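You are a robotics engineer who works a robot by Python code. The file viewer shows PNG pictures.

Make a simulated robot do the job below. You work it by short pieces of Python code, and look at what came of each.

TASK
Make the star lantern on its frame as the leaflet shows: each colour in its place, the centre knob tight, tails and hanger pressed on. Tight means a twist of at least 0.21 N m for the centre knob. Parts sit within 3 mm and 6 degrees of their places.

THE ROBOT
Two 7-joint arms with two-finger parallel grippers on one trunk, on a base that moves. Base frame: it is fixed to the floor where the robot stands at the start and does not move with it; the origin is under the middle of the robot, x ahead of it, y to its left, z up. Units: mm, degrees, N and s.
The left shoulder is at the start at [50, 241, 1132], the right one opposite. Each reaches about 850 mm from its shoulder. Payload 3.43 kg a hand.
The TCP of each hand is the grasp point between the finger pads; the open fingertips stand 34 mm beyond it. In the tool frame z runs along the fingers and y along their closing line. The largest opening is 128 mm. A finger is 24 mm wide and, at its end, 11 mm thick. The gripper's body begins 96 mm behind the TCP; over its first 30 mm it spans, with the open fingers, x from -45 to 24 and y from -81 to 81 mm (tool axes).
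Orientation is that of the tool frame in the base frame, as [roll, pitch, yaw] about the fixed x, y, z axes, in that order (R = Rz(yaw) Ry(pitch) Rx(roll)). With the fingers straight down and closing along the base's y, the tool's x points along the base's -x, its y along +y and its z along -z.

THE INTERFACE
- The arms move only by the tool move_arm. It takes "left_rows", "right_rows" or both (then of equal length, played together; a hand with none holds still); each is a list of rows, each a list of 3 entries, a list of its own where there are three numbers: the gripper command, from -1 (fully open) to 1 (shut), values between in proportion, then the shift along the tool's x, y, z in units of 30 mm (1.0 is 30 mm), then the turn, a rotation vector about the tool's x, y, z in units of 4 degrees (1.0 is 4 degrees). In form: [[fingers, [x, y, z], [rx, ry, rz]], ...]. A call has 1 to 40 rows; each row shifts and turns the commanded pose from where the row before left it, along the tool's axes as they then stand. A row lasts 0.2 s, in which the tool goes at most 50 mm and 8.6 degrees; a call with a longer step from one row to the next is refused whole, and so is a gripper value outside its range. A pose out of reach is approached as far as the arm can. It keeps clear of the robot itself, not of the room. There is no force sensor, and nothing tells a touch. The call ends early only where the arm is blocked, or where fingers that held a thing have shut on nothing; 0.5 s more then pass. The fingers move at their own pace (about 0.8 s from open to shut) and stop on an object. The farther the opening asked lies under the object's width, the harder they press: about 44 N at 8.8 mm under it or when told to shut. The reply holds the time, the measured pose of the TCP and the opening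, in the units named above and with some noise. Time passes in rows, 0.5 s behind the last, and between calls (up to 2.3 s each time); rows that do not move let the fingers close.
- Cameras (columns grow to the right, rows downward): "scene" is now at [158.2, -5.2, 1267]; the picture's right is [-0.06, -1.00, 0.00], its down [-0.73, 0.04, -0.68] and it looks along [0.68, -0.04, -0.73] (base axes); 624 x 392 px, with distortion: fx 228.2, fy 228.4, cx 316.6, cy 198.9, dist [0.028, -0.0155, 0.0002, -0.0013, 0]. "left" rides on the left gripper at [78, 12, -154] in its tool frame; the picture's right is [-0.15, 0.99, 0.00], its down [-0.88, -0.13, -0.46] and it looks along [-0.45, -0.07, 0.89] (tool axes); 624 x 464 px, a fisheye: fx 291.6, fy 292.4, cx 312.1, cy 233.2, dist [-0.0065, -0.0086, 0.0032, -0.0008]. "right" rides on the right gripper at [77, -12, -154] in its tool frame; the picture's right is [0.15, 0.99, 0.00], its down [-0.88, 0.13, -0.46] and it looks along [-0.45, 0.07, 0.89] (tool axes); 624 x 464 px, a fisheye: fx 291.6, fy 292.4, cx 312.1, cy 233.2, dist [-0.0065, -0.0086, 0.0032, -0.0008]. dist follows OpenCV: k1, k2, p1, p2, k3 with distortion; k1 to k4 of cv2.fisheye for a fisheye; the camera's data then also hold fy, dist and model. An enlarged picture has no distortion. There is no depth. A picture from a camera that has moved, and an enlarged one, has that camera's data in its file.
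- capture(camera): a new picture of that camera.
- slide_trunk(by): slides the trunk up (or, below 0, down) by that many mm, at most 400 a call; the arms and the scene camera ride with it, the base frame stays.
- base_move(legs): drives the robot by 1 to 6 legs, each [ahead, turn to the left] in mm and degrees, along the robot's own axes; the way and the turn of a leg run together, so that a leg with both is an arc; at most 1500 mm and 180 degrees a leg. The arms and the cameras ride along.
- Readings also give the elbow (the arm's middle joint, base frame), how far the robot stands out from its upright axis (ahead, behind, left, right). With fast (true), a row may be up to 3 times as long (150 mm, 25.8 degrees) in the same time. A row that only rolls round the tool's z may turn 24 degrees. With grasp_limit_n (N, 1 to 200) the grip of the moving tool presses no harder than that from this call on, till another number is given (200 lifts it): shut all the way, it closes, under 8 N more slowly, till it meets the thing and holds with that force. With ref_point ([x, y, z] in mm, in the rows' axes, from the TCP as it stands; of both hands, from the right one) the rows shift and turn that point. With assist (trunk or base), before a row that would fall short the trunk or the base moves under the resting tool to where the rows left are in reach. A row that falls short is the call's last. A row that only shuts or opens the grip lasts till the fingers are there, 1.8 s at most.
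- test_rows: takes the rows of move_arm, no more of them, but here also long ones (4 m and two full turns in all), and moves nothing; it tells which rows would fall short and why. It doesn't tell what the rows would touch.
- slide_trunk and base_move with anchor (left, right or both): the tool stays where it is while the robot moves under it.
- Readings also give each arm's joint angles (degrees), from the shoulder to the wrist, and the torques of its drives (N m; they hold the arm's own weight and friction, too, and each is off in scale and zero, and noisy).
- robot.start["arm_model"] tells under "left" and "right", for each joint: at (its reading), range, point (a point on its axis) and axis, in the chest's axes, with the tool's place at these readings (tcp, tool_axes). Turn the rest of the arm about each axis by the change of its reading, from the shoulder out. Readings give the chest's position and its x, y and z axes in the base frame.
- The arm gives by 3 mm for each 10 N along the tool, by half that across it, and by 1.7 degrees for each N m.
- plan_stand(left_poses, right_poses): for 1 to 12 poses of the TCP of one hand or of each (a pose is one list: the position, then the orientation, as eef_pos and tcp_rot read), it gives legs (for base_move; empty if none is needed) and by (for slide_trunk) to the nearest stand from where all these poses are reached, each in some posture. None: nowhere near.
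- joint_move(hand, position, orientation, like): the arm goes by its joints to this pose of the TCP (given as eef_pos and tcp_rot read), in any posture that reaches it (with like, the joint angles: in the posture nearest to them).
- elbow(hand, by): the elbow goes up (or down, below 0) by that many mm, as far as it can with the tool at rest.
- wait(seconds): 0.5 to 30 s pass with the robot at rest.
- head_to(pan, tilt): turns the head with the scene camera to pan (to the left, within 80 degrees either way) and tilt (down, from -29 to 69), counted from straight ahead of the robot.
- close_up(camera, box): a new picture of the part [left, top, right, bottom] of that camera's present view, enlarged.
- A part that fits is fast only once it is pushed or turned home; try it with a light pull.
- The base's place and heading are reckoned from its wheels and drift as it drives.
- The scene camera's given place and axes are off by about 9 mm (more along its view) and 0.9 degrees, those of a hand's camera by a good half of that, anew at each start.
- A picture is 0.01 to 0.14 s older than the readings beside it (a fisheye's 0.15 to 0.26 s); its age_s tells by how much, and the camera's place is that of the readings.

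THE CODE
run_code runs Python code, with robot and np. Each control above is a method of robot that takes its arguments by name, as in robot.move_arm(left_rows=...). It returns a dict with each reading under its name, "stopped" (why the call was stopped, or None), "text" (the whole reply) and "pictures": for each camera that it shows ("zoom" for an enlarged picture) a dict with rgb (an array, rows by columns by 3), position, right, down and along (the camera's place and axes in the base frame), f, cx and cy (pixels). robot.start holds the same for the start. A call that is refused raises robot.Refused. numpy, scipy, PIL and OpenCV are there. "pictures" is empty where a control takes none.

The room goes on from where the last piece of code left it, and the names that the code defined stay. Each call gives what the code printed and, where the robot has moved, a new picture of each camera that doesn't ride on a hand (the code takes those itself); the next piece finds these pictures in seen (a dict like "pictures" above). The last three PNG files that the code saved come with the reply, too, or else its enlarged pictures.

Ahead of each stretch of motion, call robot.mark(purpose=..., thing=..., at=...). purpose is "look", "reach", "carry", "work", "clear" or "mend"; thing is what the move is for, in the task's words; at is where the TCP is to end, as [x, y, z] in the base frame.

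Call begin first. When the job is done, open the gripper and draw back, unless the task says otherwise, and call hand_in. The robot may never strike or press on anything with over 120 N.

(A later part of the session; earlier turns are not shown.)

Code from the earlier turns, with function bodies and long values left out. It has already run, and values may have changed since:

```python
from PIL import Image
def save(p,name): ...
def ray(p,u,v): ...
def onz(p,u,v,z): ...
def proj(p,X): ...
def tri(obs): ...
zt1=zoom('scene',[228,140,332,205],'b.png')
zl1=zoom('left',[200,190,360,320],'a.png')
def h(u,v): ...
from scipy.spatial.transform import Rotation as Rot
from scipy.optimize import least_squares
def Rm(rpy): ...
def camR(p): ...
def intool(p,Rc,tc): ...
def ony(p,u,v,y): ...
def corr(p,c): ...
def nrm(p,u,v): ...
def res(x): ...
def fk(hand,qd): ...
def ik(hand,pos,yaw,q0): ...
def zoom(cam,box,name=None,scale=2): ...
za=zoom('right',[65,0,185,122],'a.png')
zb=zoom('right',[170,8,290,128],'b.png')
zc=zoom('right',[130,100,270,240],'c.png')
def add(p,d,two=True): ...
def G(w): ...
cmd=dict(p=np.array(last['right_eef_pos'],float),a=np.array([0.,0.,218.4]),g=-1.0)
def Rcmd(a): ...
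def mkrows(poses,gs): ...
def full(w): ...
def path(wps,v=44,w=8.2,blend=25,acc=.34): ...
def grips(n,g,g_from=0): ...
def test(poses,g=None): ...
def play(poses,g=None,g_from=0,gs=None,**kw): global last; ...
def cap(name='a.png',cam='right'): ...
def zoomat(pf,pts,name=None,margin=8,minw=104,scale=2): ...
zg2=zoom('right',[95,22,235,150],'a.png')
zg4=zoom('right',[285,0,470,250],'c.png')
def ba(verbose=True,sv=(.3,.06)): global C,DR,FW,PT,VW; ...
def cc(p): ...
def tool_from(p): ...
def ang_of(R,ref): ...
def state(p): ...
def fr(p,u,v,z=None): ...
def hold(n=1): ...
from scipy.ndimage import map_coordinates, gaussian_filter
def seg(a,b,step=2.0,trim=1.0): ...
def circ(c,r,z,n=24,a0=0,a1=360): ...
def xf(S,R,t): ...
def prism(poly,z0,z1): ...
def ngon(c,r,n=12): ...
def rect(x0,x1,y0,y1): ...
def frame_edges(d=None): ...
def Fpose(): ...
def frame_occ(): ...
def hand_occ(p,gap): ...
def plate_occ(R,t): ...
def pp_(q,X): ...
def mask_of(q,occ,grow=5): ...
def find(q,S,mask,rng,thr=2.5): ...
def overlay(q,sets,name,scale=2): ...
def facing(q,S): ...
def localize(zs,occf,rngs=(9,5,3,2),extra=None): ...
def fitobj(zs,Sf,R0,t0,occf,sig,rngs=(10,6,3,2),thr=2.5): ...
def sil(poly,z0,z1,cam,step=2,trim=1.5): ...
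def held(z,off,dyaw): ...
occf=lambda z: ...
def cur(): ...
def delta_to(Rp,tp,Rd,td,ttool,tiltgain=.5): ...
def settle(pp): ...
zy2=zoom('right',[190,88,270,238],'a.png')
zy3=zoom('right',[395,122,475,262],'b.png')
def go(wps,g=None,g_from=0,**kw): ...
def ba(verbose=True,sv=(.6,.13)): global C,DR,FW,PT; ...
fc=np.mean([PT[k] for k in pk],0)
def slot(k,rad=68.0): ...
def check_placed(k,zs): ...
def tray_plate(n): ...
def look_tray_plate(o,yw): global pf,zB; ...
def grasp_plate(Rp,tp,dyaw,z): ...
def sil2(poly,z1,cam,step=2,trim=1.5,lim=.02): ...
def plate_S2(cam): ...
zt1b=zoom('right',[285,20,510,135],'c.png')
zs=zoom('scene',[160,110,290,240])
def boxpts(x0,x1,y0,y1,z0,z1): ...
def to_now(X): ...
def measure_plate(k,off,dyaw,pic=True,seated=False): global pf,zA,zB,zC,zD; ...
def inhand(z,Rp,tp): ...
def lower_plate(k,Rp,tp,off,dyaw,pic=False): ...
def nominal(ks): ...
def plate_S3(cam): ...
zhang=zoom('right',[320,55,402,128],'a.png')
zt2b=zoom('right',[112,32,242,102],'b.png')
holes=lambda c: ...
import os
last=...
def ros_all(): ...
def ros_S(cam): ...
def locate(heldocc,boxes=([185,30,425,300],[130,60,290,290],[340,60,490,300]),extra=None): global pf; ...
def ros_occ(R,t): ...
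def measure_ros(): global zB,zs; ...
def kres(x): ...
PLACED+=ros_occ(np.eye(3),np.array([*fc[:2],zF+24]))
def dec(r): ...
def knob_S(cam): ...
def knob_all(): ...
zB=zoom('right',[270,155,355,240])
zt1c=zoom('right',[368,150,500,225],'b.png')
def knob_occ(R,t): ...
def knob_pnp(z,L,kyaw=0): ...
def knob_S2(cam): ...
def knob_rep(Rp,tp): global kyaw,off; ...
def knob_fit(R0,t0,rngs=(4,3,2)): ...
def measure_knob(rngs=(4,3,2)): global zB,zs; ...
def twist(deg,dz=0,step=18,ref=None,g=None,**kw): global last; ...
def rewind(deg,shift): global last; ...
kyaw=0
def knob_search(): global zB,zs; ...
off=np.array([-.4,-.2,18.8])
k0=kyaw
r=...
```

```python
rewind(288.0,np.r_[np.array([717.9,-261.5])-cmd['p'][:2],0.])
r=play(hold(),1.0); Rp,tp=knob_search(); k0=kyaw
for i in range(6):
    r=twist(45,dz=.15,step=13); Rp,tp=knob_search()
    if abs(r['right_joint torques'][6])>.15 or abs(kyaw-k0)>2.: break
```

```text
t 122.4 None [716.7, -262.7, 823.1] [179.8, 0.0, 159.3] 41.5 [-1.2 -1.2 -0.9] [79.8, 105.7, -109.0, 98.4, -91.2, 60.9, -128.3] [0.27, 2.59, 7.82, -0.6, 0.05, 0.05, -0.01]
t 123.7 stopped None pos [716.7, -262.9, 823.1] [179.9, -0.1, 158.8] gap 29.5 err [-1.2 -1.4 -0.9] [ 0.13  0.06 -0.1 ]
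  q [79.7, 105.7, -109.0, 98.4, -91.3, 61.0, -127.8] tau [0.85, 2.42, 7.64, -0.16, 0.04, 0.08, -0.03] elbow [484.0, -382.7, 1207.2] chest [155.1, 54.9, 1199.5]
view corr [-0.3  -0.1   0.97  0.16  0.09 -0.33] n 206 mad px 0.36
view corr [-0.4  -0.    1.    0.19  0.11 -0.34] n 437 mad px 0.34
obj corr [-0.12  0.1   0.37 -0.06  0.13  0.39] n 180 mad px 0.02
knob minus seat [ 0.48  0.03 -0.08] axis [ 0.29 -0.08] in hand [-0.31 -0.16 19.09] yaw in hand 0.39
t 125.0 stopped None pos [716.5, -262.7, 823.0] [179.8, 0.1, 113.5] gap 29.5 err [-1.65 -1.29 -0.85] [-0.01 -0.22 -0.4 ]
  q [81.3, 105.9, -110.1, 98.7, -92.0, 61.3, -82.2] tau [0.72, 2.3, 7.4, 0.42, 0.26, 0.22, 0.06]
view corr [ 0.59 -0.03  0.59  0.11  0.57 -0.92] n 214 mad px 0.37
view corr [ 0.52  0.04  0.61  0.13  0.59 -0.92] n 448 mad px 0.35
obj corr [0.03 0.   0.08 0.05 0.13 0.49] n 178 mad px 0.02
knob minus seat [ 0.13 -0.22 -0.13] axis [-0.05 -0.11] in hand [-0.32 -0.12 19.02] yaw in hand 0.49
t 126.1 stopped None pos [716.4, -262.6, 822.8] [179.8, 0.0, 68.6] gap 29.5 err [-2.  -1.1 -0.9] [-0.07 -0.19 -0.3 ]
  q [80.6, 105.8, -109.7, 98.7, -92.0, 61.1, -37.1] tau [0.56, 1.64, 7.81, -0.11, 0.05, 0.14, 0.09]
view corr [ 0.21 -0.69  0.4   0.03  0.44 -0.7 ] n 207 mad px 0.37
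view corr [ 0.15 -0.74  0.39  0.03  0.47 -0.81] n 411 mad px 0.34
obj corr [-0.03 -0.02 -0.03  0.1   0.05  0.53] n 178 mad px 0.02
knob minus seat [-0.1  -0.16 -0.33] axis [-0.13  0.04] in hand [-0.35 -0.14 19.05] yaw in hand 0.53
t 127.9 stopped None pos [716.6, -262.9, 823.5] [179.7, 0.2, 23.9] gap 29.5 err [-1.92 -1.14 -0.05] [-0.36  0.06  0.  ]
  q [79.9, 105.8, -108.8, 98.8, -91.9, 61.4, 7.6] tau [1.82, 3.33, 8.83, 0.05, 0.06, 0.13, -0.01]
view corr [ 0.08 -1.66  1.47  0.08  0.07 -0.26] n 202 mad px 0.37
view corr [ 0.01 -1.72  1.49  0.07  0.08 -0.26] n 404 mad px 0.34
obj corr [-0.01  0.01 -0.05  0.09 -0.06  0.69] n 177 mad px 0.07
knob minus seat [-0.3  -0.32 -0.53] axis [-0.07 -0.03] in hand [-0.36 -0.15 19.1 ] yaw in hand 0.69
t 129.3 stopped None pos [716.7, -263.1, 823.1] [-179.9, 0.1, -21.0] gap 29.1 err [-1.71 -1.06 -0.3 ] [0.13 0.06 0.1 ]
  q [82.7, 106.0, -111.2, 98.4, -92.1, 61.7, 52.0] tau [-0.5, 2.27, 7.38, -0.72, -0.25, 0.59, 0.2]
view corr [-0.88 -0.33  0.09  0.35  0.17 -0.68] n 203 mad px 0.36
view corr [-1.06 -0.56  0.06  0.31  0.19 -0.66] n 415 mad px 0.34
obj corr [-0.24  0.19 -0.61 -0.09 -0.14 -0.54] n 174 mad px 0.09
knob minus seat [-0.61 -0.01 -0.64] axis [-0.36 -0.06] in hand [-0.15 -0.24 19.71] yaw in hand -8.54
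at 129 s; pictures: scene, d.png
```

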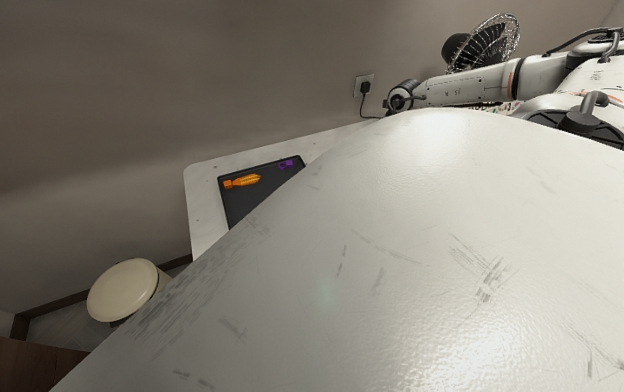

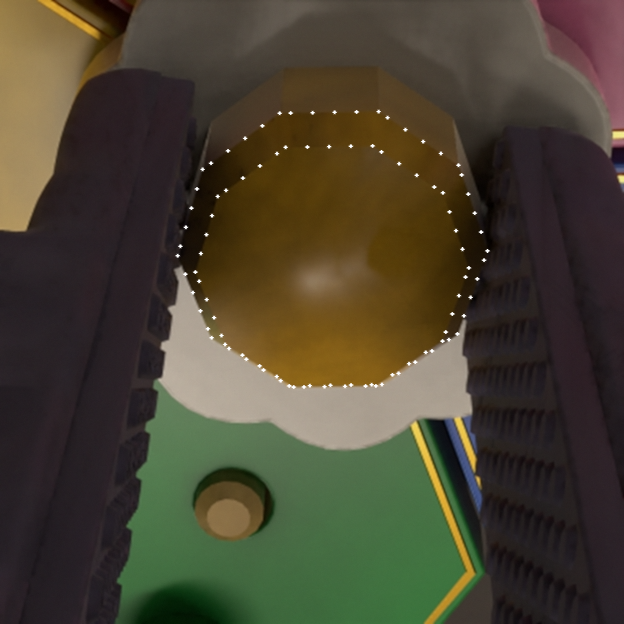

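```python
ka=Rot.from_matrix(Rp).as_euler('xyz',degrees=True)[2]%36; print('knob angle',ka)
r=play(hold(),1.0,grasp_limit_n=21)
r=twist(15,step=5); Rp,tp=knob_search(); print('knob angle',Rot.from_matrix(Rp).as_euler('xyz',degrees=True)[2]%36)
overlay(cc(zs[0]),[(xf(frame_edges(),*Fpose()),(255,0,0))],'a.png',1)
```

```text
knob angle 7.175252585732711
t 129.9 stopped None pos [716.4, -262.9, 822.9] [-179.8, 0.1, -21.1] gap 28.7 err [-2.01 -0.86 -0.5 ] [ 0.22  0.02 -0.  ]
  q [82.6, 106.0, -111.1, 98.4, -92.1, 61.7, 52.0] tau [-0.82, 3.46, 7.16, -1.0, -0.22, 0.44, 0.2] elbow [479.8, -384.7, 1202.5] chest [155.2, 55.6, 1199.9]
t 130.9 stopped None pos [714.8, -260.4, 823.4] [-179.9, 0.1, -35.6] gap 29.3 err [-3.53  1.65  0.  ] [0.14 0.02 0.5 ]
  q [81.6, 106.0, -110.4, 98.6, -91.9, 61.4, 66.8] tau [1.08, 2.37, 8.48, -1.43, -0.13, 0.16, 0.26]
view corr [-0.56 -1.85 -0.75  0.12  0.04 -0.4 ] n 177 mad px 0.29
view corr [-1.43 -2.25 -0.79  0.04  0.32 -0.94] n 377 mad px 0.32
obj corr [ 0.12  0.04 -0.03 -0.15 -0.01  0.22] n 167 mad px 0.07
knob minus seat [-0.31 -0.19 -0.77] axis [-0.07 -0.21] in hand [ 0.42 -0.34 19.74] yaw in hand -5.78
knob angle 31.480731363616457
at 131 s; pictures: scene, d.png, a.png
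```

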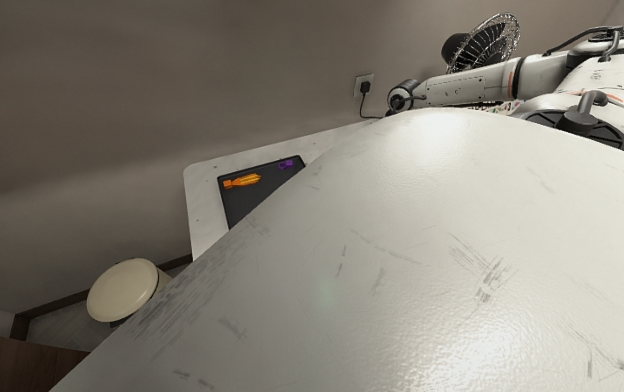

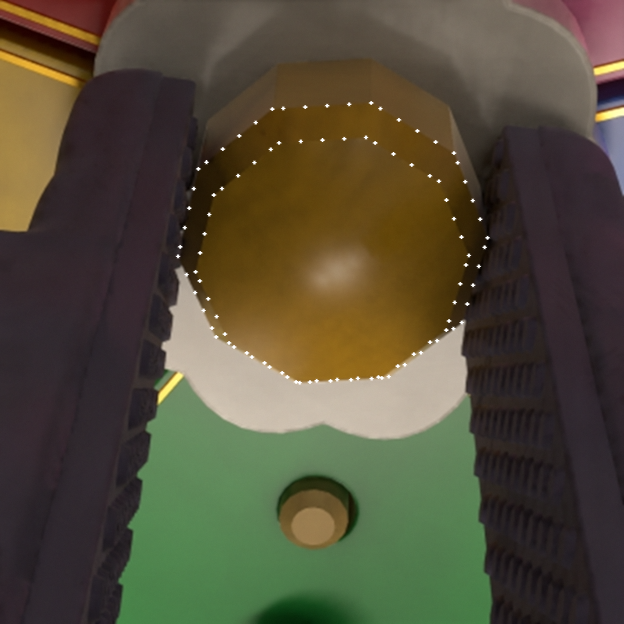

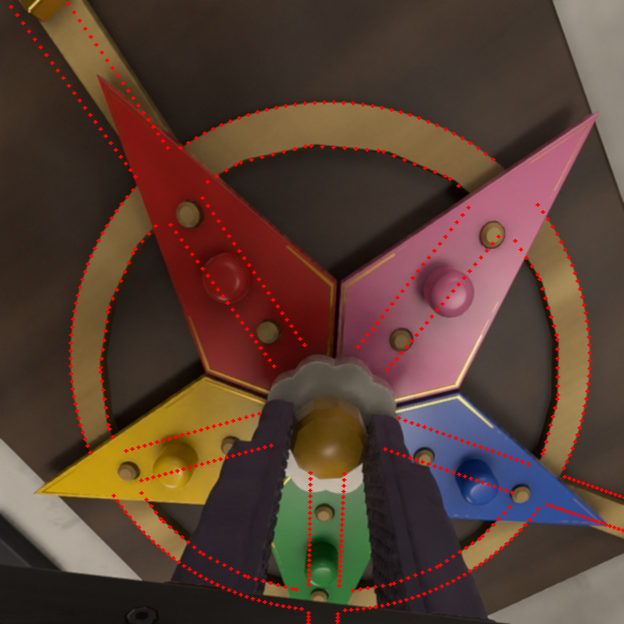

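```python
occf=lambda z: hand_occ(z,29.3)+frame_occ()+PLACED
def yawscan(zs,occf,angs=(-3,-2,-1,0,1,2,3)):
    key=tuple(zs[0]['position']); R=camR(zs[0]); out=[]; v0=np.array([-1,-1.,0,0,0,0])
    for a in angs:
        dR=Rm([0,0,a]); p0=zs[0]['position']; VW[key]=v0+np.r_[R.T@(dR@(p0-fc)+fc-p0),R.T@[0,0,a]]
        M=localize(zs[:1],occf,rngs=(10,5,2)); n=sum((abs(np.sum((pp_(cc(z),X)-uv)*n,1))<.7).sum() for z,X,uv,n in M); out.append((n,VW[key].copy()))
    VW[key]=max(out,key=lambda o:o[0])[1]; localize(zs,occf,rngs=(3,2)); print('rot in base',R@VW[key][3:])
yawscan(zs,occf)
Rp,tp=knob_fit(*held(zB,off,kyaw)); knob_rep(Rp,tp); print('knob angle',Rot.from_matrix(Rp).as_euler('xyz',degrees=True)[2]%36)
BC=np.array([onz(cc(za),*h(*w),752.7) for w in[(513,186),(1167,793),(448,992)]]); BC=np.r_[BC,[BC[1]+BC[2]-BC[0]]][[0,1,3,2]]; print(BC)
BE=np.concatenate([seg(a,b,4,0) for a,b in zip(BC,np.roll(BC,-1,0))])
overlay(cc(zs[1]),[(xf(frame_edges(),*Fpose()),(255,0,0)),(BE,(0,255,0)),(PT['spotC'],(0,0,255))],'a.png')
```

```text
view corr [ 2.   -1.71 -0.68  0.12 -1.21  3.19] n 167 mad px 0.41
view corr [-0.1  -2.21 -0.8   0.04 -0.19  0.27] n 175 mad px 0.28
view corr [-0.45 -2.11 -0.77  0.07  0.01 -0.39] n 181 mad px 0.36
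view corr [-0.35 -2.23 -0.79  0.05  0.01 -0.5 ] n 183 mad px 0.33
view corr [-3.72 -0.32 -0.51  0.45  1.07 -2.25] n 206 mad px 0.36
view corr [-3.72 -0.28 -0.51  0.46  1.07 -2.25] n 207 mad px 0.36
view corr [-3.75 -0.31 -0.51  0.45  1.07 -2.25] n 207 mad px 0.37
view corr [-4.23 -0.7  -0.57  0.37  1.16 -2.23] n 420 mad px 0.34
rot in base [-0.19 -0.32  2.51]
obj corr [-0.01 -0.01 -0.01 -0.15 -0.02  0.03] n 168 mad px 0.07
knob minus seat [-0.58  0.19 -0.71] axis [-0.3   0.08] in hand [ 0.42 -0.33 19.75] yaw in hand -5.75
knob angle 33.036564773212085
[[ 587.43 -420.27  752.7 ]
 [ 550.47 -144.46  752.7 ]
 [ 876.97  -99.94  752.7 ]
 [ 913.94 -375.74  752.7 ]]
at 131 s; pictures: d.png, a.png
```

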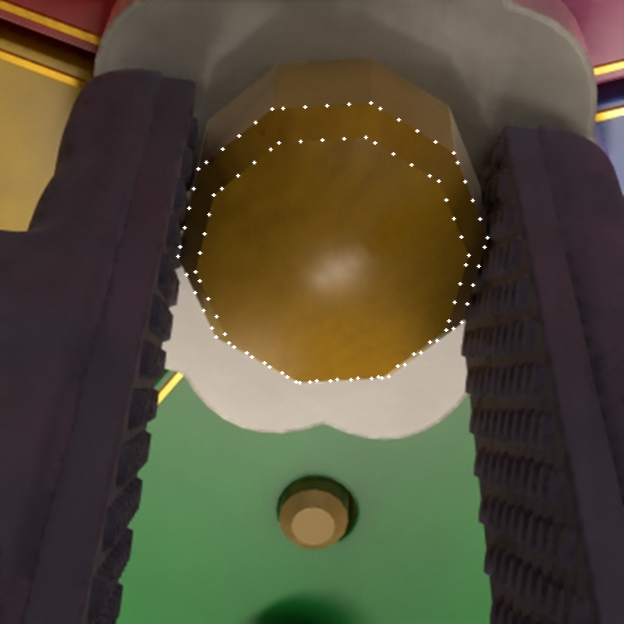

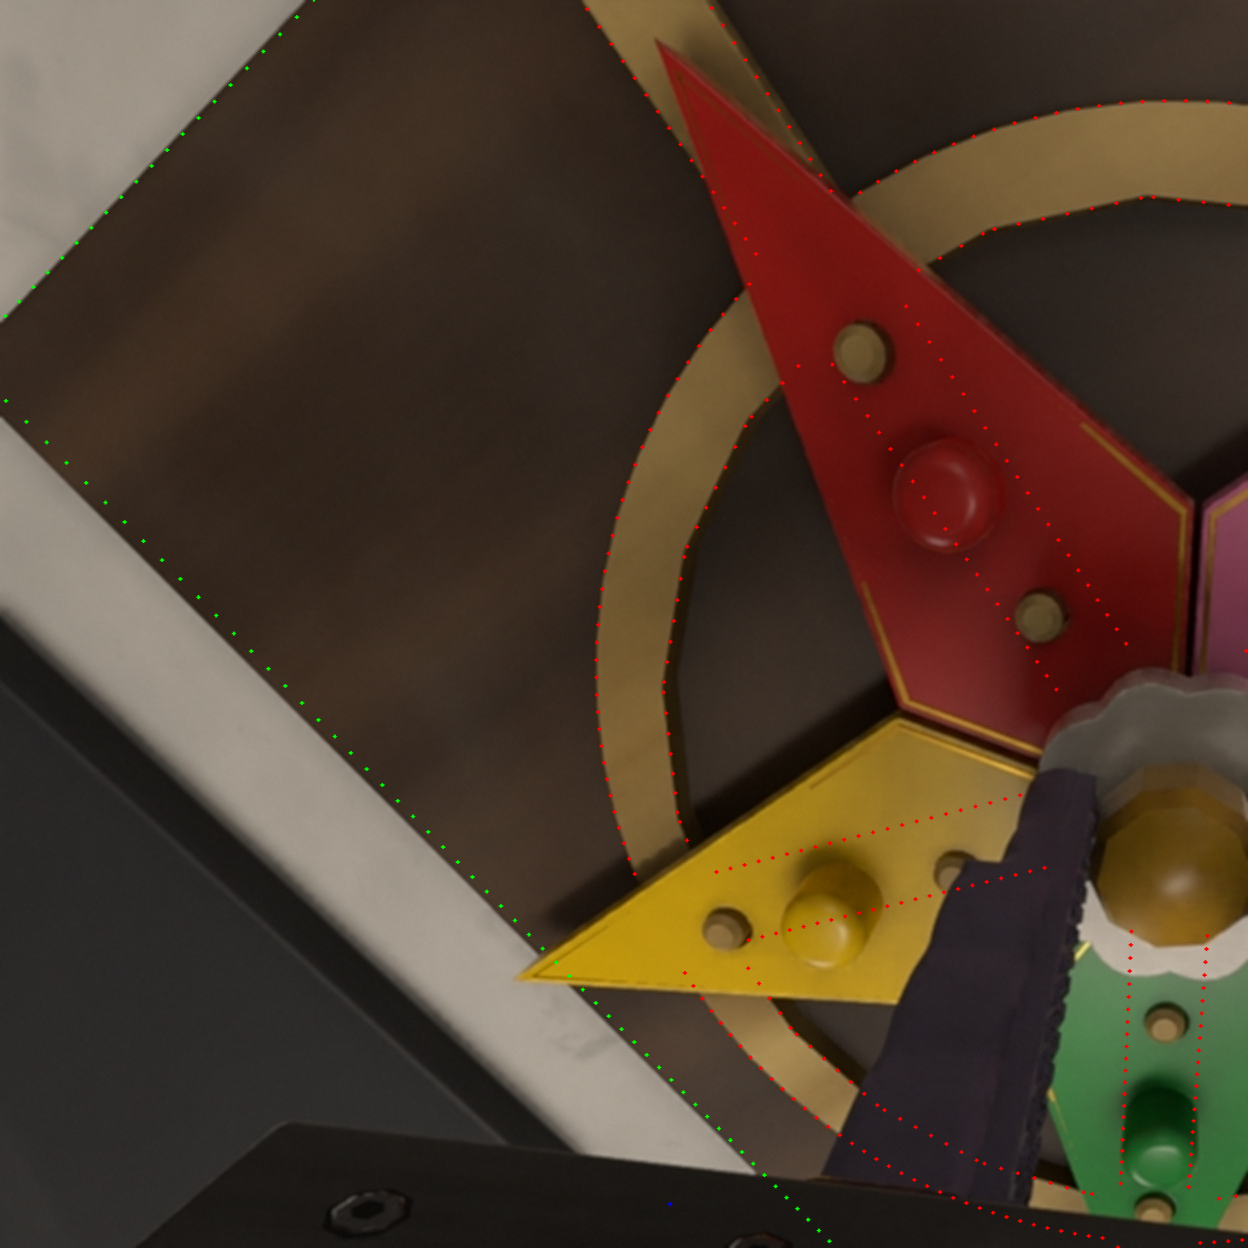

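```python
def ldir(q,a,b,z=745):
    d=onz(q,*h(*a),z)-onz(q,*h(*b),z); return round(float(np.degrees(np.arctan2(d[1],d[0]))%90),2)
print('tray now',ldir(cc(zs[1]),(0,608),(585,1155)),'board now',ldir(cc(zs[1]),(0,415),(757,1174),752))
print('tray before',ldir(cc(zg4),(141,30),(57,1080)),ldir(cc(zb),(650,35),(100,1240)),'board before',ldir(cc(zg2),(1128,500),(1122,1240),740))
print(zs[0]['age_s'])
```

```text
tray now 8.3 board now 8.25
tray before 7.91 7.75 board before 7.81
0.211
at 131 s; pictures: none, as the robot has not moved
```

```python
r=play(hold(),1.0,grasp_limit_n=30)
r=twist(14,step=4)
zs=locate(lambda z:knob_occ(*held(z,off,0))); yawscan(zs,occf,(0,1.5,3)); Rp,tp=knob_search(); print('knob angle',Rot.from_matrix(Rp).as_euler('xyz',degrees=True)[2]%36)
print('tray now',);overlay(cc(zs[1]),[(xf(frame_edges(),*Fpose()),(255,0,0)),(BE,(0,255,0))],'a.png',1)
```

```text
t 131.4 stopped None pos [714.9, -260.4, 823.5] [-179.9, 0.1, -35.8] gap 29.2 err [-3.43  1.65  0.1 ] [0.14 0.02 0.3 ]
  q [81.6, 106.0, -110.4, 98.6, -91.9, 61.4, 67.0] tau [1.29, 2.81, 8.45, -1.02, 0.05, 0.14, 0.26] elbow [477.5, -383.0, 1204.9] chest [155.4, 55.3, 1199.8]
t 132.5 stopped None pos [716.7, -262.0, 823.7] [180.0, 0.1, -49.7] gap 28.9 err [-1.65 -0.08  0.3 ] [0.08 0.06 0.4 ]
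  q [82.4, 106.0, -110.6, 98.4, -92.0, 62.1, 80.8] tau [0.4, 2.35, 8.44, -0.85, 0.06, 0.19, 0.2]
view corr [-1.55 -1.57  0.99  0.   -0.02  0.03] n 188 mad px 0.36
view corr [-1.89 -1.75  1.   -0.03  0.16 -0.57] n 394 mad px 0.32
view corr [-1.54 -1.57  0.99  0.   -0.02 -0.  ] n 190 mad px 0.33
view corr [-4.7  -0.46  1.15  0.24  1.05 -2.11] n 201 mad px 0.35
view corr [-4.74 -0.48  1.16  0.23  1.06 -2.1 ] n 202 mad px 0.34
view corr [-5.21 -0.38  1.18  0.26  1.15 -2.08] n 438 mad px 0.34
rot in base [-0.23 -0.15  2.37]
view corr [-4.65 -0.81  1.11  0.16  1.05 -2.15] n 200 mad px 0.37
view corr [-5.22 -0.36  1.18  0.26  1.15 -2.07] n 439 mad px 0.34
obj corr [-0.09 -0.16 -0.09 -0.02 -0.09 -0.03] n 176 mad px 0.07
knob minus seat [-0.49  0.29 -0.59] axis [-0.19  0.11] in hand [-0.53 -0.15 19.84] yaw in hand 7.97
knob angle 32.48613852604928
tray now
at 133 s; pictures: scene, d.png, a.png
```

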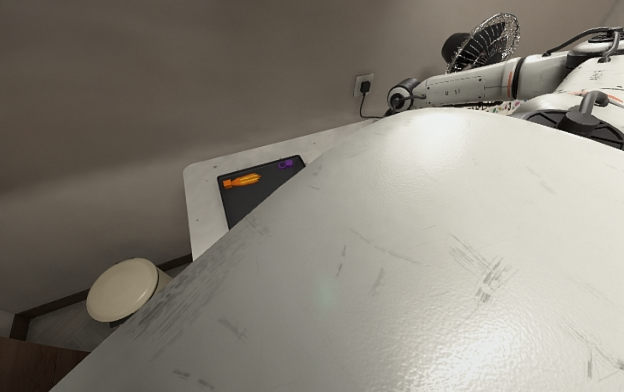

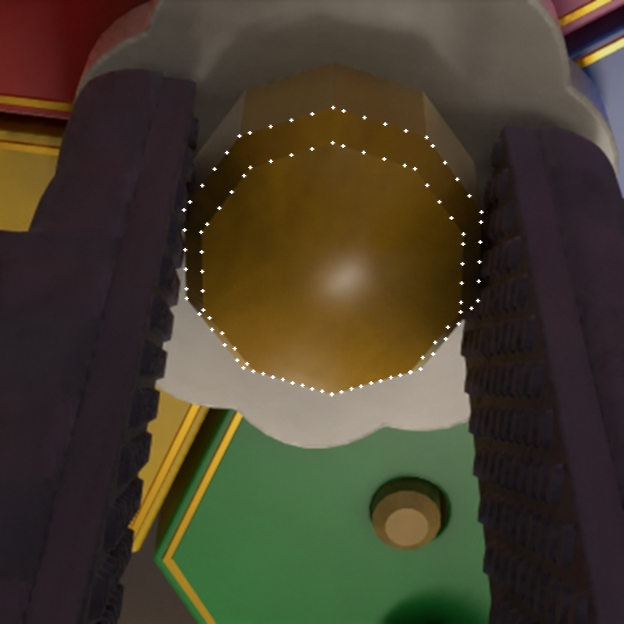

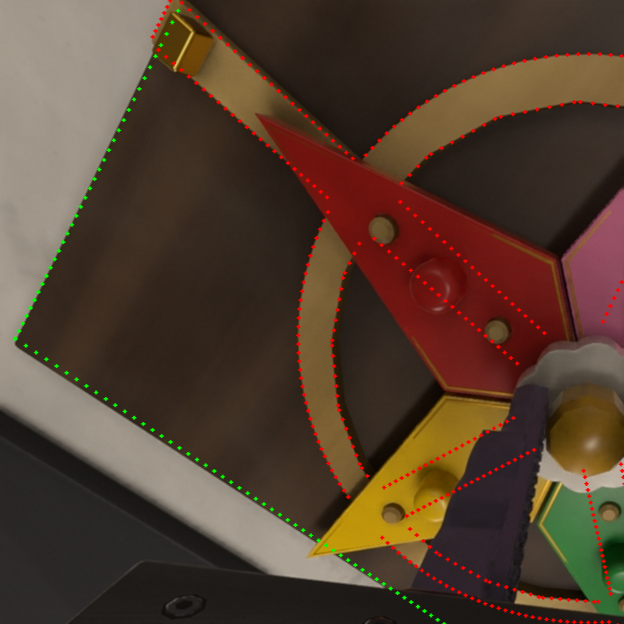

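```python
rewind(104.-cmd['a'][2],np.r_[np.array([718.2,-261.5])-cmd['p'][:2],0.])
r=play(hold(),1.0,grasp_limit_n=28)
Rp,tp=knob_search(); print('knob angle',Rot.from_matrix(Rp).as_euler('xyz',degrees=True)[2]%36)
def twist_check(deg):
    global zs,Rp,tp
    c=cur(); n=int(np.ceil(deg/4)); play(np.array([c-[0,0,0,0,0,deg*min(1,(i+1)/n)] for i in range(n+1)]))
    Rp,tp=knob_search(); print('knob angle',Rot.from_matrix(Rp).as_euler('xyz',degrees=True)[2]%36)
    overlay(cc(zs[1]),[(xf(frame_edges(),*Fpose()),(255,0,0)),(BE,(0,255,0))],'a.png',1)
twist_check(12)
```

```text
t 135.8 None [717.2, -262.1, 823.3] [179.6, -0.1, 103.8] 41.7 [-1.  -0.6 -0.1] [81.6, 106.0, -110.6, 98.5, -92.0, 60.9, -72.8] [0.41, 2.05, 7.54, -0.52, 0.12, 0.0, -0.04]
t 136.8 stopped None pos [717.4, -262.1, 823.3] [179.6, -0.1, 103.8] gap 28.9 err [-0.8 -0.6 -0.1] [ 0.19 -0.36 -0.2 ]
  q [81.6, 106.0, -110.6, 98.4, -91.9, 60.9, -72.8] tau [0.88, 2.59, 7.84, 0.32, -0.06, -0.03, 0.1] elbow [479.0, -380.1, 1204.3] chest [155.5, 55.2, 1200.7]
view corr [ 0.4  -0.84  1.53  0.04  0.2  -0.37] n 220 mad px 0.37
view corr [ 0.31 -0.64  1.53  0.09  0.21 -0.35] n 469 mad px 0.34
obj corr [ 0.01  0.07  0.32 -0.05  0.12  0.3 ] n 165 mad px 0.07
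knob minus seat [ 0.26 -0.48 -0.86] axis [-0.04 -0.21] in hand [ 0.28 -0.13 19.52] yaw in hand 0.3
knob angle 32.49332716349103
t 137.8 stopped None pos [716.0, -261.2, 823.5] [180.0, 0.0, 92.2] gap 28.5 err [-2.2  0.3  0.1] [0.  0.  0.2]
  q [80.7, 105.5, -109.9, 98.4, -91.8, 61.1, -60.7] tau [0.31, 3.21, 7.53, -0.85, 0.18, 0.16, 0.19] elbow [480.1, -379.3, 1205.9] chest [155.5, 55.3, 1200.7]
view corr [-2.04 -1.13 -0.14  0.04  0.8  -1.8 ] n 208 mad px 0.36
view corr [-2.36 -0.73 -0.11  0.13  0.86 -1.75] n 466 mad px 0.35
obj corr [-0.02  0.05  0.12  0.12 -0.06  0.24] n 170 mad px 0.02
knob minus seat [ 0.18 -0.47 -0.69] axis [ 0.08 -0.09] in hand [-1.16 -0.15 19.4 ] yaw in hand 10.24
knob angle 32.31030664833884
at 138 s; pictures: scene, d.png, a.png
```

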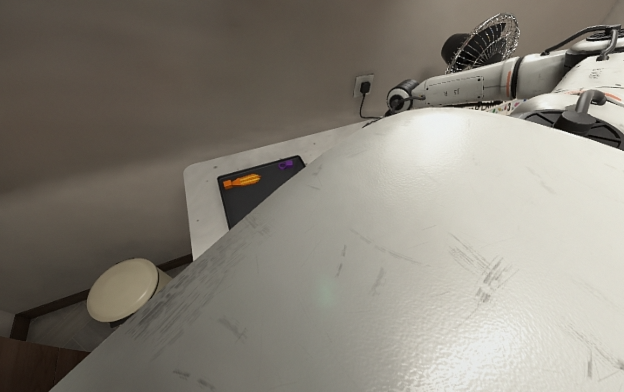

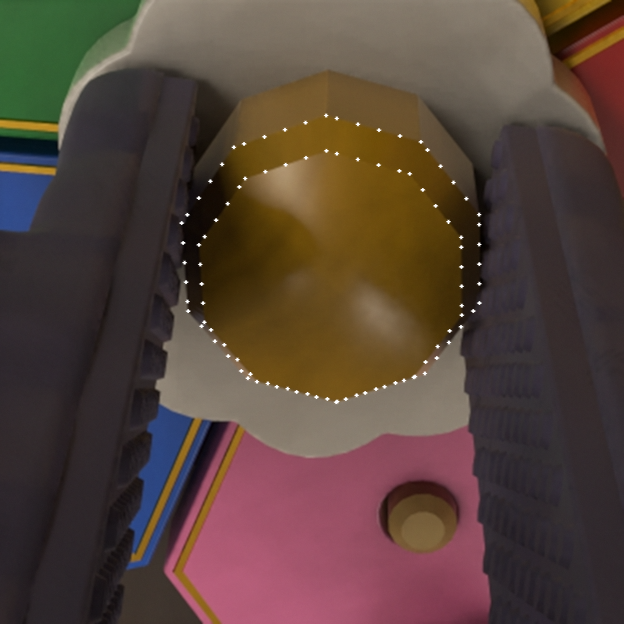

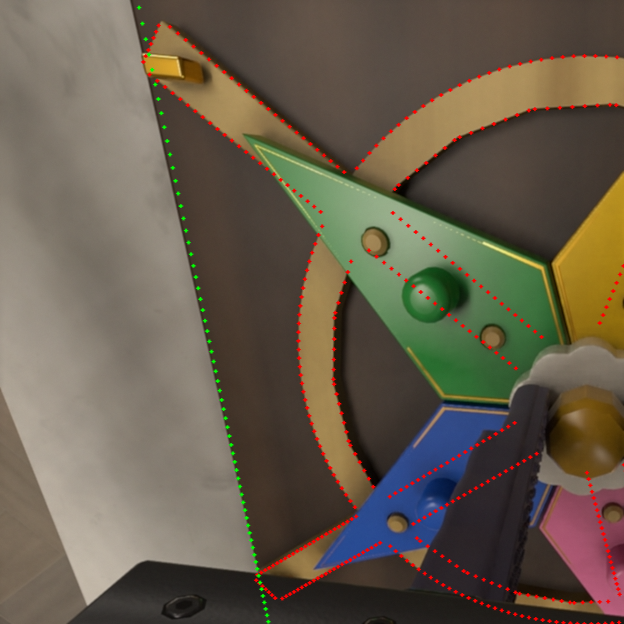

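```python
r=play(hold(),1.0,grasp_limit_n=200)
twist_check(9)
```

```text
t 138.4 stopped None pos [715.9, -261.4, 823.5] [180.0, 0.0, 92.2] gap 28.3 err [-2.3  0.1  0.1] [0.  0.  0.2]
  q [80.7, 105.6, -109.9, 98.4, -91.7, 61.0, -60.9] tau [0.59, 3.36, 7.17, -1.52, -0.14, 0.64, -0.01] elbow [481.6, -380.8, 1206.4] chest [155.5, 55.4, 1200.7]
t 139.4 stopped None pos [717.0, -262.1, 822.8] [-179.8, -0.2, 83.5] gap 27.8 err [-1.2 -0.6 -0.6] [0.22 0.18 0.5 ]
  q [82.8, 105.9, -111.4, 98.1, -91.9, 61.7, -52.8] tau [0.96, 2.74, 8.27, -1.97, -0.25, 0.05, 0.39] elbow [481.9, -382.0, 1203.6] chest [155.5, 55.2, 1200.7]
view corr [-0.34 -0.54  0.59  0.12  0.64 -1.22] n 208 mad px 0.35
view corr [-0.64 -0.67  0.57  0.09  0.7  -1.24] n 468 mad px 0.34
obj corr [-0.04 -0.01 -0.12 -0.01 -0.07  0.38] n 161 mad px 0.06
knob minus seat [ 0.04 -0.58 -0.8 ] axis [ 0.06 -0.28] in hand [-0.18 -0.19 19.52] yaw in hand 16.38
knob angle 29.348894170722673
at 139 s; pictures: scene, d.png, a.png
```

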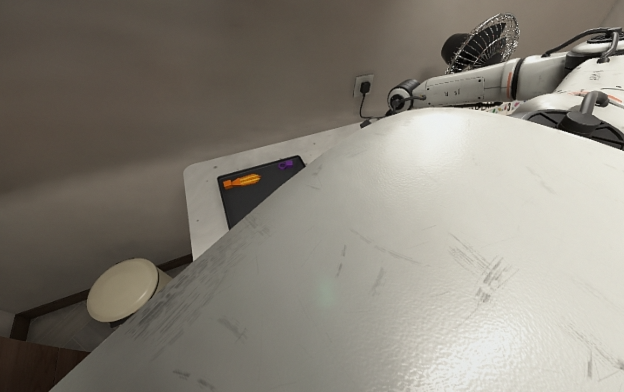

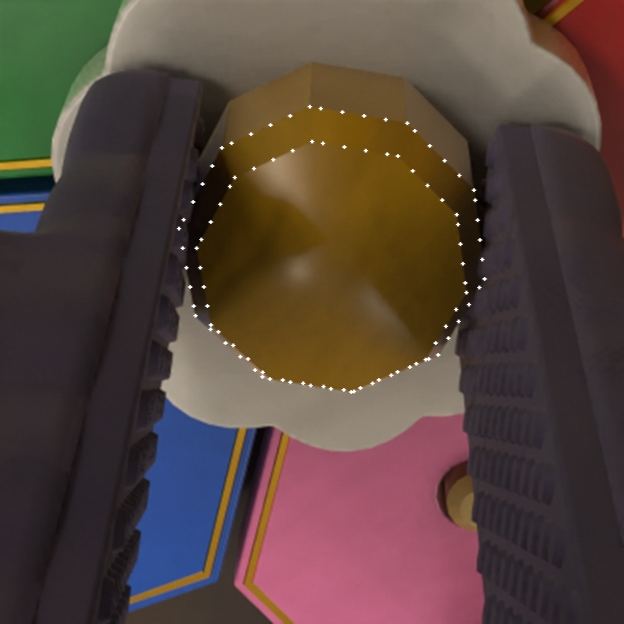

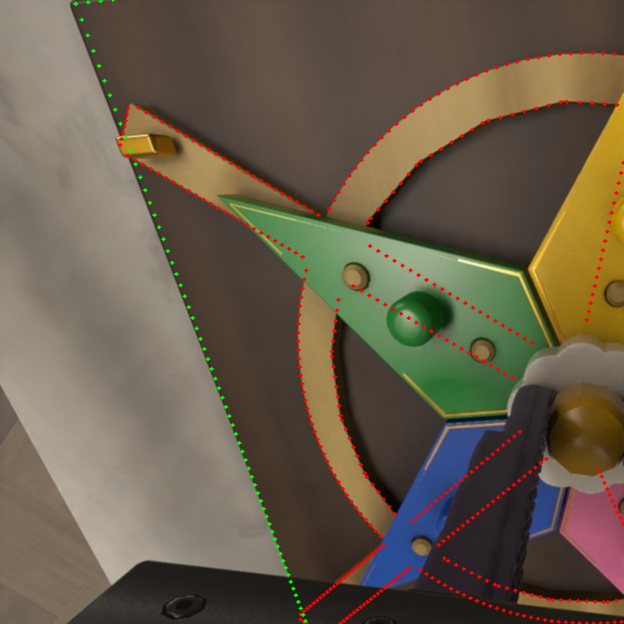

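```python
def shifted(z,o_):
    q=cc(z); q['position']=q['position']-np.array(o_); return q
OFFS={id(zhang):[-1.1,-1.7,-1.4],id(zt2b):[-1.1,-1.7,-1.4],id(zt1b):[-.55,-2.37,.04],id(zt1c):[-1.8,.44,-.89]}
def cq(z): return shifted(z,OFFS.get(id(z),[0,0,0]))
def T3(*obs):
    X,res=tri([(cq(z),*h(u,v)) for z,u,v in obs]); return X,np.round(res,2)
t1=dict(tip=T3((zy2,634,78),(zt1b,21,645),(zl1,1166,792)),cA=T3((zy2,492,765),(zt1b,385,821)),cB=T3((zy2,799,793),(zt1b,434,596)),tA=T3((zy2,470,208),(zt1b,83,767)),tB=T3((zy2,804,251),(zt1b,109,543)),blk=T3((zy2,631,1118),(zt1b,628,743)))
t2=dict(tip=T3((zy3,388,1189),(zt2b,1209,889)),cA=T3((zy3,437,638),(zt2b,612,836)),cB=T3((zy3,741,675),(zt2b,616,495)),tA=T3((zy3,286,1079),(zt2b,1083,995)),tB=T3((zy3,555,1109),(zt2b,1126,694)),blk=T3((zy3,752,298),(zt2b,207,526)))
for t_ in(t1,t2):
    d=t_['tip'][0]-t_['blk'][0]; a=np.degrees(np.arctan2(d[1],d[0])); print(t_['blk'][0],a)
    for k,(X,rs) in t_.items(): print(k,Rm([0,0,a]).T@(X-t_['blk'][0]),rs)
print('ring',T3((zhang,400,567),(zc,329,886),(zt1,806,106)) ,T3((zhang,400,567),(zc,329,886)),'blk',T3((zhang,765,822),(zc,235,825)))
print(sorted(os.listdir('pics'))[:5])
overlay(cq(zt1c),[(np.array([v[0] for v in t1.values()]),(255,255,255))],'a.png')
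```

```text
[672.83  98.62 760.  ] 98.53100472847
tip [112.72  -0.   -14.46] [1.55 1.37 2.83]
cA [ 38.26  17.76 -10.3 ] [0.32 0.32]
cB [ 38.8  -17.69 -10.79] [0.38 0.38]
tA [ 97.32  17.33 -12.52] [0.04 0.04]
tB [ 97.19 -17.19 -13.45] [0.12 0.12]
blk [0. 0. 0.] [0.01 0.01]
[846.83 213.68 758.31] -82.2115390492562
tip [111.81   0.   -10.15] [0.01 0.01]
cA [ 40.02 -17.42  -7.01] [0.19 0.19]
cB [39.92 17.62 -7.35] [0.15 0.15]
tA [ 98.02 -17.12 -10.32] [0.02 0.02]
tB [ 98.12  17.32 -10.7 ] [0.15 0.15]
blk [0. 0. 0.] [0.14 0.14]
ring (array([892.51,  24.76, 750.16]), array([2.34, 1.74, 4.05])) (array([893.18,  22.65, 749.57]), array([0.22, 0.22])) blk (array([890.56,  -2.18, 757.44]), array([0.16, 0.16]))
['000_left.json', '000_left.png', '000_right.json', '000_right.png', '000_scene.json']
at 139 s; pictures: a.png
```

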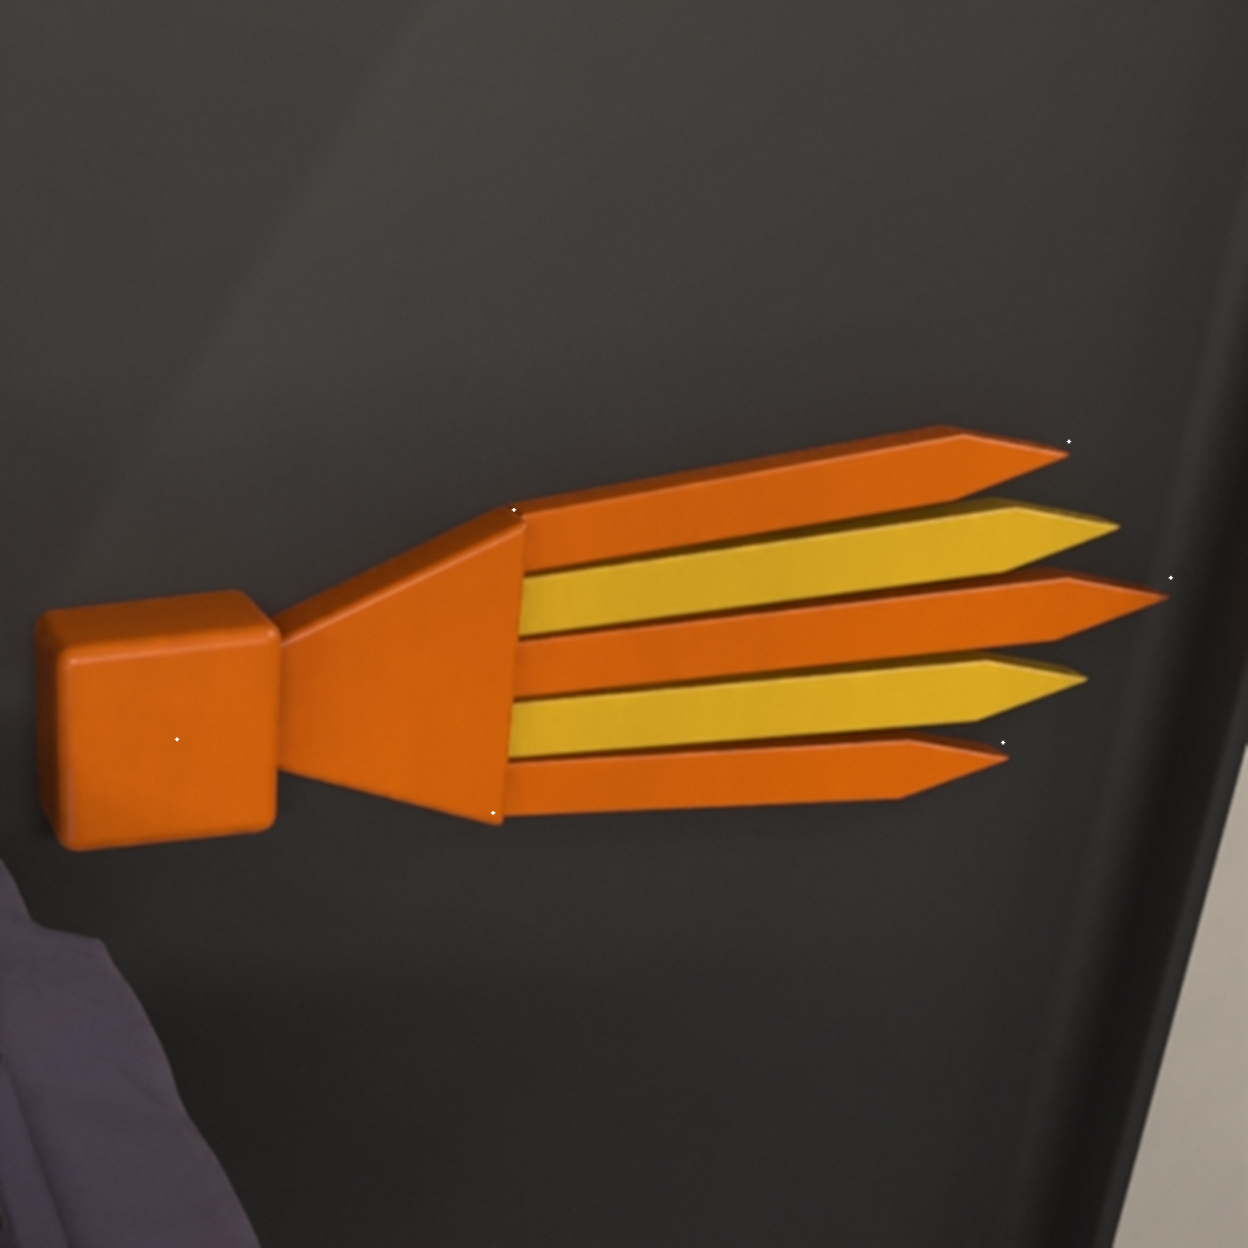

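```python
def rbox_S(cam,a,b,H,rho,n=14):
    V=prism(rect(-a+rho,a-rho,-b+rho,b-rho),-H+rho,-rho); fx=[cam[0]>a+1,cam[1]>b+1,cam[0]<-a-1,cam[1]<-b-1]; fx=[cam[0]>12,cam[1]>12,cam[0]<-12,cam[1]<-12]
    E=[]
    for i in range(4):
        j=(i+1)%4; E.append((i,j) if fx[i] else (i+4,j+4))
        if fx[i]!=fx[j]: E.append((j,j+4) if fx[i] else (j+4,j))
    L=[]
    for i,j in E:
        T=(V[j]-V[i])/np.linalg.norm(V[j]-V[i]); X=V[i]+np.linspace(.08,.92,n if abs(T[2])<.5 else 4)[:,None]*(V[j]-V[i]); nn=np.cross(T,cam-X); nn/=np.linalg.norm(nn,axis=1,keepdims=True); L.append(np.c_[X+rho*nn,np.tile(T,(len(X),1))])
    return np.concatenate(L)
def edgeS(cam,a,b,zt,zb,n,cam0=None):
    a=np.array(a,float);b=np.array(b,float);T=(b-a)/np.linalg.norm(b-a); z=zb if np.dot([T[1],-T[0]],cam[:2]-a)>0 else zt
    X=a+np.linspace(.1,.9,n)[:,None]*(b-a); return np.c_[X,np.full(n,z),np.tile([*T,0],(n,1))]
TP=dict(a=12.,b=12.,H=15.3,rho=1.5,zt=-7.2,xt=40.,wt=17.7,w0=9.7,zs=-10.3,xo=86.,wo=20.,x2=98.,y2=17.2,x1=105.,y1=9.,x0=112.,xs=100.,ws=3.4)
def tail_S(cam,p=None):
    p=p or TP; H=-p['H']; L=[rbox_S(cam,p['a'],p['b'],p['H'],p['rho'])]
    for s in(1,-1):
        for a,b,z,n in[((p['xt'],p['wt']),(17,p['w0']),p['zt'],14),((p['xo'],p['wo']),(p['xt'],p['wt']-.3),p['zs'],20),((p['x2'],p['y2']),(p['xo'],p['wo']),p['zs'],8),((p['x0'],0),(p['xs'],p['ws']),p['zs'],8)]:
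            a=(a[0],s*a[1]);b=(b[0],s*b[1]); L.append(edgeS(cam,*((a,b) if s>0 else (b,a)),z,H,n))
    if cam[0]<35:
        for s in(1,-1): L.append(edgeS(cam,(p['xt'],s*7.2-2.8),(p['xt'],s*7.2+2.8),p['zt'],p['zs'],7))
    elif cam[0]>45:
        for s in(1,-1): L.append(edgeS(cam,(p['xt'],s*7.2-2.8),(p['xt'],s*7.2+2.8),p['zs'],p['zs'],7))
    return np.concatenate(L)
HP=dict(a=11.,b=12.,H=15.3,rho=1.5,zr=-8.,xr=25.,ro=15.,ri=9.3)
def hang_S(cam,p=None):
    p=p or HP; L=[rbox_S(cam,p['a'],p['b'],p['H'],p['rho'])]
    for r_,sg,a0,n in[(p['ro'],1,115,40),(p['ri'],-1,135,30)]:
        s=circ([p['xr'],0],r_,p['zr'],n,-a0,a0); f_=sg*np.sum(np.cross(s[:,3:],[0,0,1])*(cam-s[:,:3]),1); s[f_>0,2]=-p['H']; L.append(s)
    return np.concatenate(L)
def shapefit(views,Sf,P0,sig,rngs=(20,12,7,4,3,2),zfloor=743.4):
    ks=list(P0); nk=len(ks); x0=np.r_[[P0[k] for k in ks],np.array([[*t[:2],0,yw] for z,t,yw,g in views]).ravel()]; x=x0.copy()
    qs=[]
    for z,_,_,g in views: z.setdefault('_c',{}); qs.append((cq(z),mask_of(cc(z),hand_occ(z,g) if g else [])))
    def smp(x,j):
        p=dict(zip(ks,x[:nk])); v=x[nk+4*j:nk+4*j+4]; R=Rm([0,0,v[3]]); t=np.array([v[0],v[1],zfloor+p['H']+v[2]]); return xf(Sf(R.T@(qs[j][0]['position']-t),p),R,t)
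    sg=np.r_[[sig.get(k,1.) for k in ks],np.tile([3,3,.5,2],len(views))]
    for it,rng in enumerate(rngs):
        M=[find(q,smp(x,j),mk,max(2,rng*q['f']/1200)) for j,(q,mk) in enumerate(qs)]; s_=sg.copy()
        if it<2: s_[:nk]*=.05
        def res(x): return np.concatenate([np.sum((pp_(qs[j][0],smp(x,j)[idx,:3])-uv)*n,1)/qs[j][0]['f']*800 for j,(idx,uv,n) in enumerate(M)]+[1.5*(x-x0)/s_])
        s=least_squares(res,x,loss='soft_l1',f_scale=.5); x=s.x
    print('mad',np.median(abs(s.fun)).round(2),{k:round(float(v),2) for k,v in zip(ks,x)}); print(x[nk:].reshape(-1,4))
    ims=[]
    for j,(q,mk) in enumerate(qs): overlay(q,[(smp(x,j),(255,255,255))],'t.png',1); im=np.array(Image.open('t.png')); ims.append(np.pad(im,((0,624-im.shape[0]),(0,0),(0,0))))
    os.remove('t.png')
    while len(ims)%3: ims.append(0*ims[0])
    return dict(zip(ks,x[:nk])),x[nk:].reshape(-1,4),np.concatenate([np.concatenate(ims[i:i+3],1) for i in range(0,len(ims),3)])
TP,TV,im=shapefit([(zy2,[672.8,98.6],98.5,40),(zt1b,[672.8,98.6],98.5,40),(zt1c,[672.8,98.6],98,50),(zy3,[846.8,213.7],-82.2,40),(zt2b,[846.8,213.7],-82.2,40),(zc,[672.8,98.6],98.,128)],tail_S,TP,dict(rho=.3)); Image.fromarray(im).save('a.png')
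import json,glob
def loadpic(fn):
    j=json.load(open(fn)); return j
fs=sorted(glob.glob('pics/*zoom.json')); print(loadpic(fs[0]))
```

```text
Traceback (most recent call last):
  File "code73", line 50, in <module>
    TP,TV,im=shapefit([(zy2,[672.8,98.6],98.5,40),(zt1b,[672.8,98.6],98.5,40),(zt1c,[672.8,98.6],98,50),(zy3,[846.8,213.7],-82.2,40),(zt2b,[846.8,213.7],-82.2,40),(zc,[672.8,98.6],98.,128)],tail_S,TP,dict(rho=.3)); Image.fromarray(im).save('a.png')
             ~~~~~~~~^^^^^^^^^^^^^^^^^^^^^^^^^^^^^^^^^^^^^^^^^^^^^^^^^^^^^^^^^^^^^^^^^^^^^^^^^^^^^^^^^^^^^^^^^^^^^^^^^^^^^^^^^^^^^^^^^^^^^^^^^^^^^^^^^^^^^^^^^^^^^^^^^^^^^^^^^^^^^^^^^^^^^^^^^^^^^^^^^^^^^^^^^^^^^^^^
  File "code73", line 43, in shapefit
    s=least_squares(res,x,loss='soft_l1',f_scale=.5); x=s.x
  File "code73", line 42, in res
    def res(x): return np.concatenate([np.sum((pp_(qs[j][0],smp(x,j)[idx,:3])-uv)*n,1)/qs[j][0]['f']*800 for j,(idx,uv,n) in enumerate(M)]+[1.5*(x-x0)/s_])
                                                            ~~~~~~~~^^^^^^^^
IndexError: index 164 is out of bounds for axis 0 with size 164
at 139 s; pictures: none, as the robot has not moved
```

```python
def shapefit(views,Sf,P0,sig,rngs=(20,12,7,4,3,2),zfloor=743.4,sxy=3):
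    ks=list(P0); nk=len(ks); x0=np.r_[[P0[k] for k in ks],np.array([[*t[:2],0,yw] for z,t,yw,g in views]).ravel()]; x=x0.copy()
    qs=[]
    for z,_,_,g in views: z.setdefault('_c',{}); qs.append((cq(z),mask_of(cc(z),hand_occ(z,g) if g else [])))
    def ps(x,j):
        p=dict(zip(ks,x[:nk])); v=x[nk+4*j:nk+4*j+4]; return p,Rm([0,0,v[3]]),np.array([v[0],v[1],zfloor+p['H']+v[2]])
    def smp(x,j):
        p,R,t=ps(x,j); return xf(Sf(cams[j],p),R,t)
    sg=np.r_[[sig.get(k,1.) for k in ks],np.tile([sxy,sxy,.5,2],len(views))]
    for it,rng in enumerate(rngs):
        cams=[ps(x,j)[1].T@(qs[j][0]['position']-ps(x,j)[2]) for j in range(len(qs))]
        M=[find(q,smp(x,j),mk,max(2,rng*q['f']/1200)) for j,(q,mk) in enumerate(qs)]; s_=sg.copy()
        if it<2: s_[:nk]*=.05
        def res(x): return np.concatenate([np.sum((pp_(qs[j][0],smp(x,j)[idx,:3])-uv)*n,1)/qs[j][0]['f']*800 for j,(idx,uv,n) in enumerate(M)]+[1.5*(x-x0)/s_])
        s=least_squares(res,x,loss='soft_l1',f_scale=.5,max_nfev=12); x=s.x
    print('mad',np.median(abs(s.fun)).round(2),{k:round(float(v),2) for k,v in zip(ks,x)}); print(x[nk:].reshape(-1,4))
    ims=[]
    for j,(q,mk) in enumerate(qs): overlay(q,[(smp(x,j),(255,255,255))],'t.png',1); im=np.array(Image.open('t.png')); ims.append(np.pad(im,((0,624-im.shape[0]),(0,0),(0,0))))
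    os.remove('t.png')
    while len(ims)%3: ims.append(0*ims[0])
    return dict(zip(ks,x[:nk])),x[nk:].reshape(-1,4),np.concatenate([np.concatenate(ims[i:i+3],1) for i in range(0,len(ims),3)])
TP,TV,im=shapefit([(zy2,[672.8,98.6],98.5,40),(zt1b,[672.8,98.6],98.5,40),(zt1c,[672.8,98.6],98,50),(zy3,[846.8,213.7],-82.2,40),(zt2b,[846.8,213.7],-82.2,40),(zc,[672.8,98.6],98.,128)],tail_S,TP,dict(rho=.3)); Image.fromarray(im).save('a.png')
import json,glob
fs=sorted(glob.glob('pics/*zoom.json')); print(len(fs),json.load(open(fs[0])))
```

```text
mad 0.19 {'a': 11.9, 'b': 12.11, 'H': 15.09, 'rho': 1.8, 'zt': -8.85, 'xt': 40.28, 'wt': 18.08, 'w0': 8.94, 'zs': -11.48, 'xo': 86.28, 'wo': 20.97, 'x2': 98.05, 'y2': 17.37, 'x1': 105.0, 'y1': 9.0, 'x0': 111.78, 'xs': 100.06, 'ws': 3.62}
[[671.31  96.21  -4.56  98.69]
 [672.82  97.81   0.44  98.29]
 [673.87  98.31   0.12  98.08]
 [846.53 213.65   1.27 -82.22]
 [846.55 214.2   -0.14 -82.24]
 [673.21  98.18  -0.03  98.14]]
213 {'position': [158.2, -5.2, 1267.0], 'right': [-0.059, -0.9983, 0.0], 'down': [-0.7314, 0.0432, -0.6806], 'along': [0.6794, -0.0401, -0.7326], 'f': 681.5, 'cx': -302.9, 'cy': 340.6, 'age_s': 0.018}
at 139 s; pictures: a.png
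```

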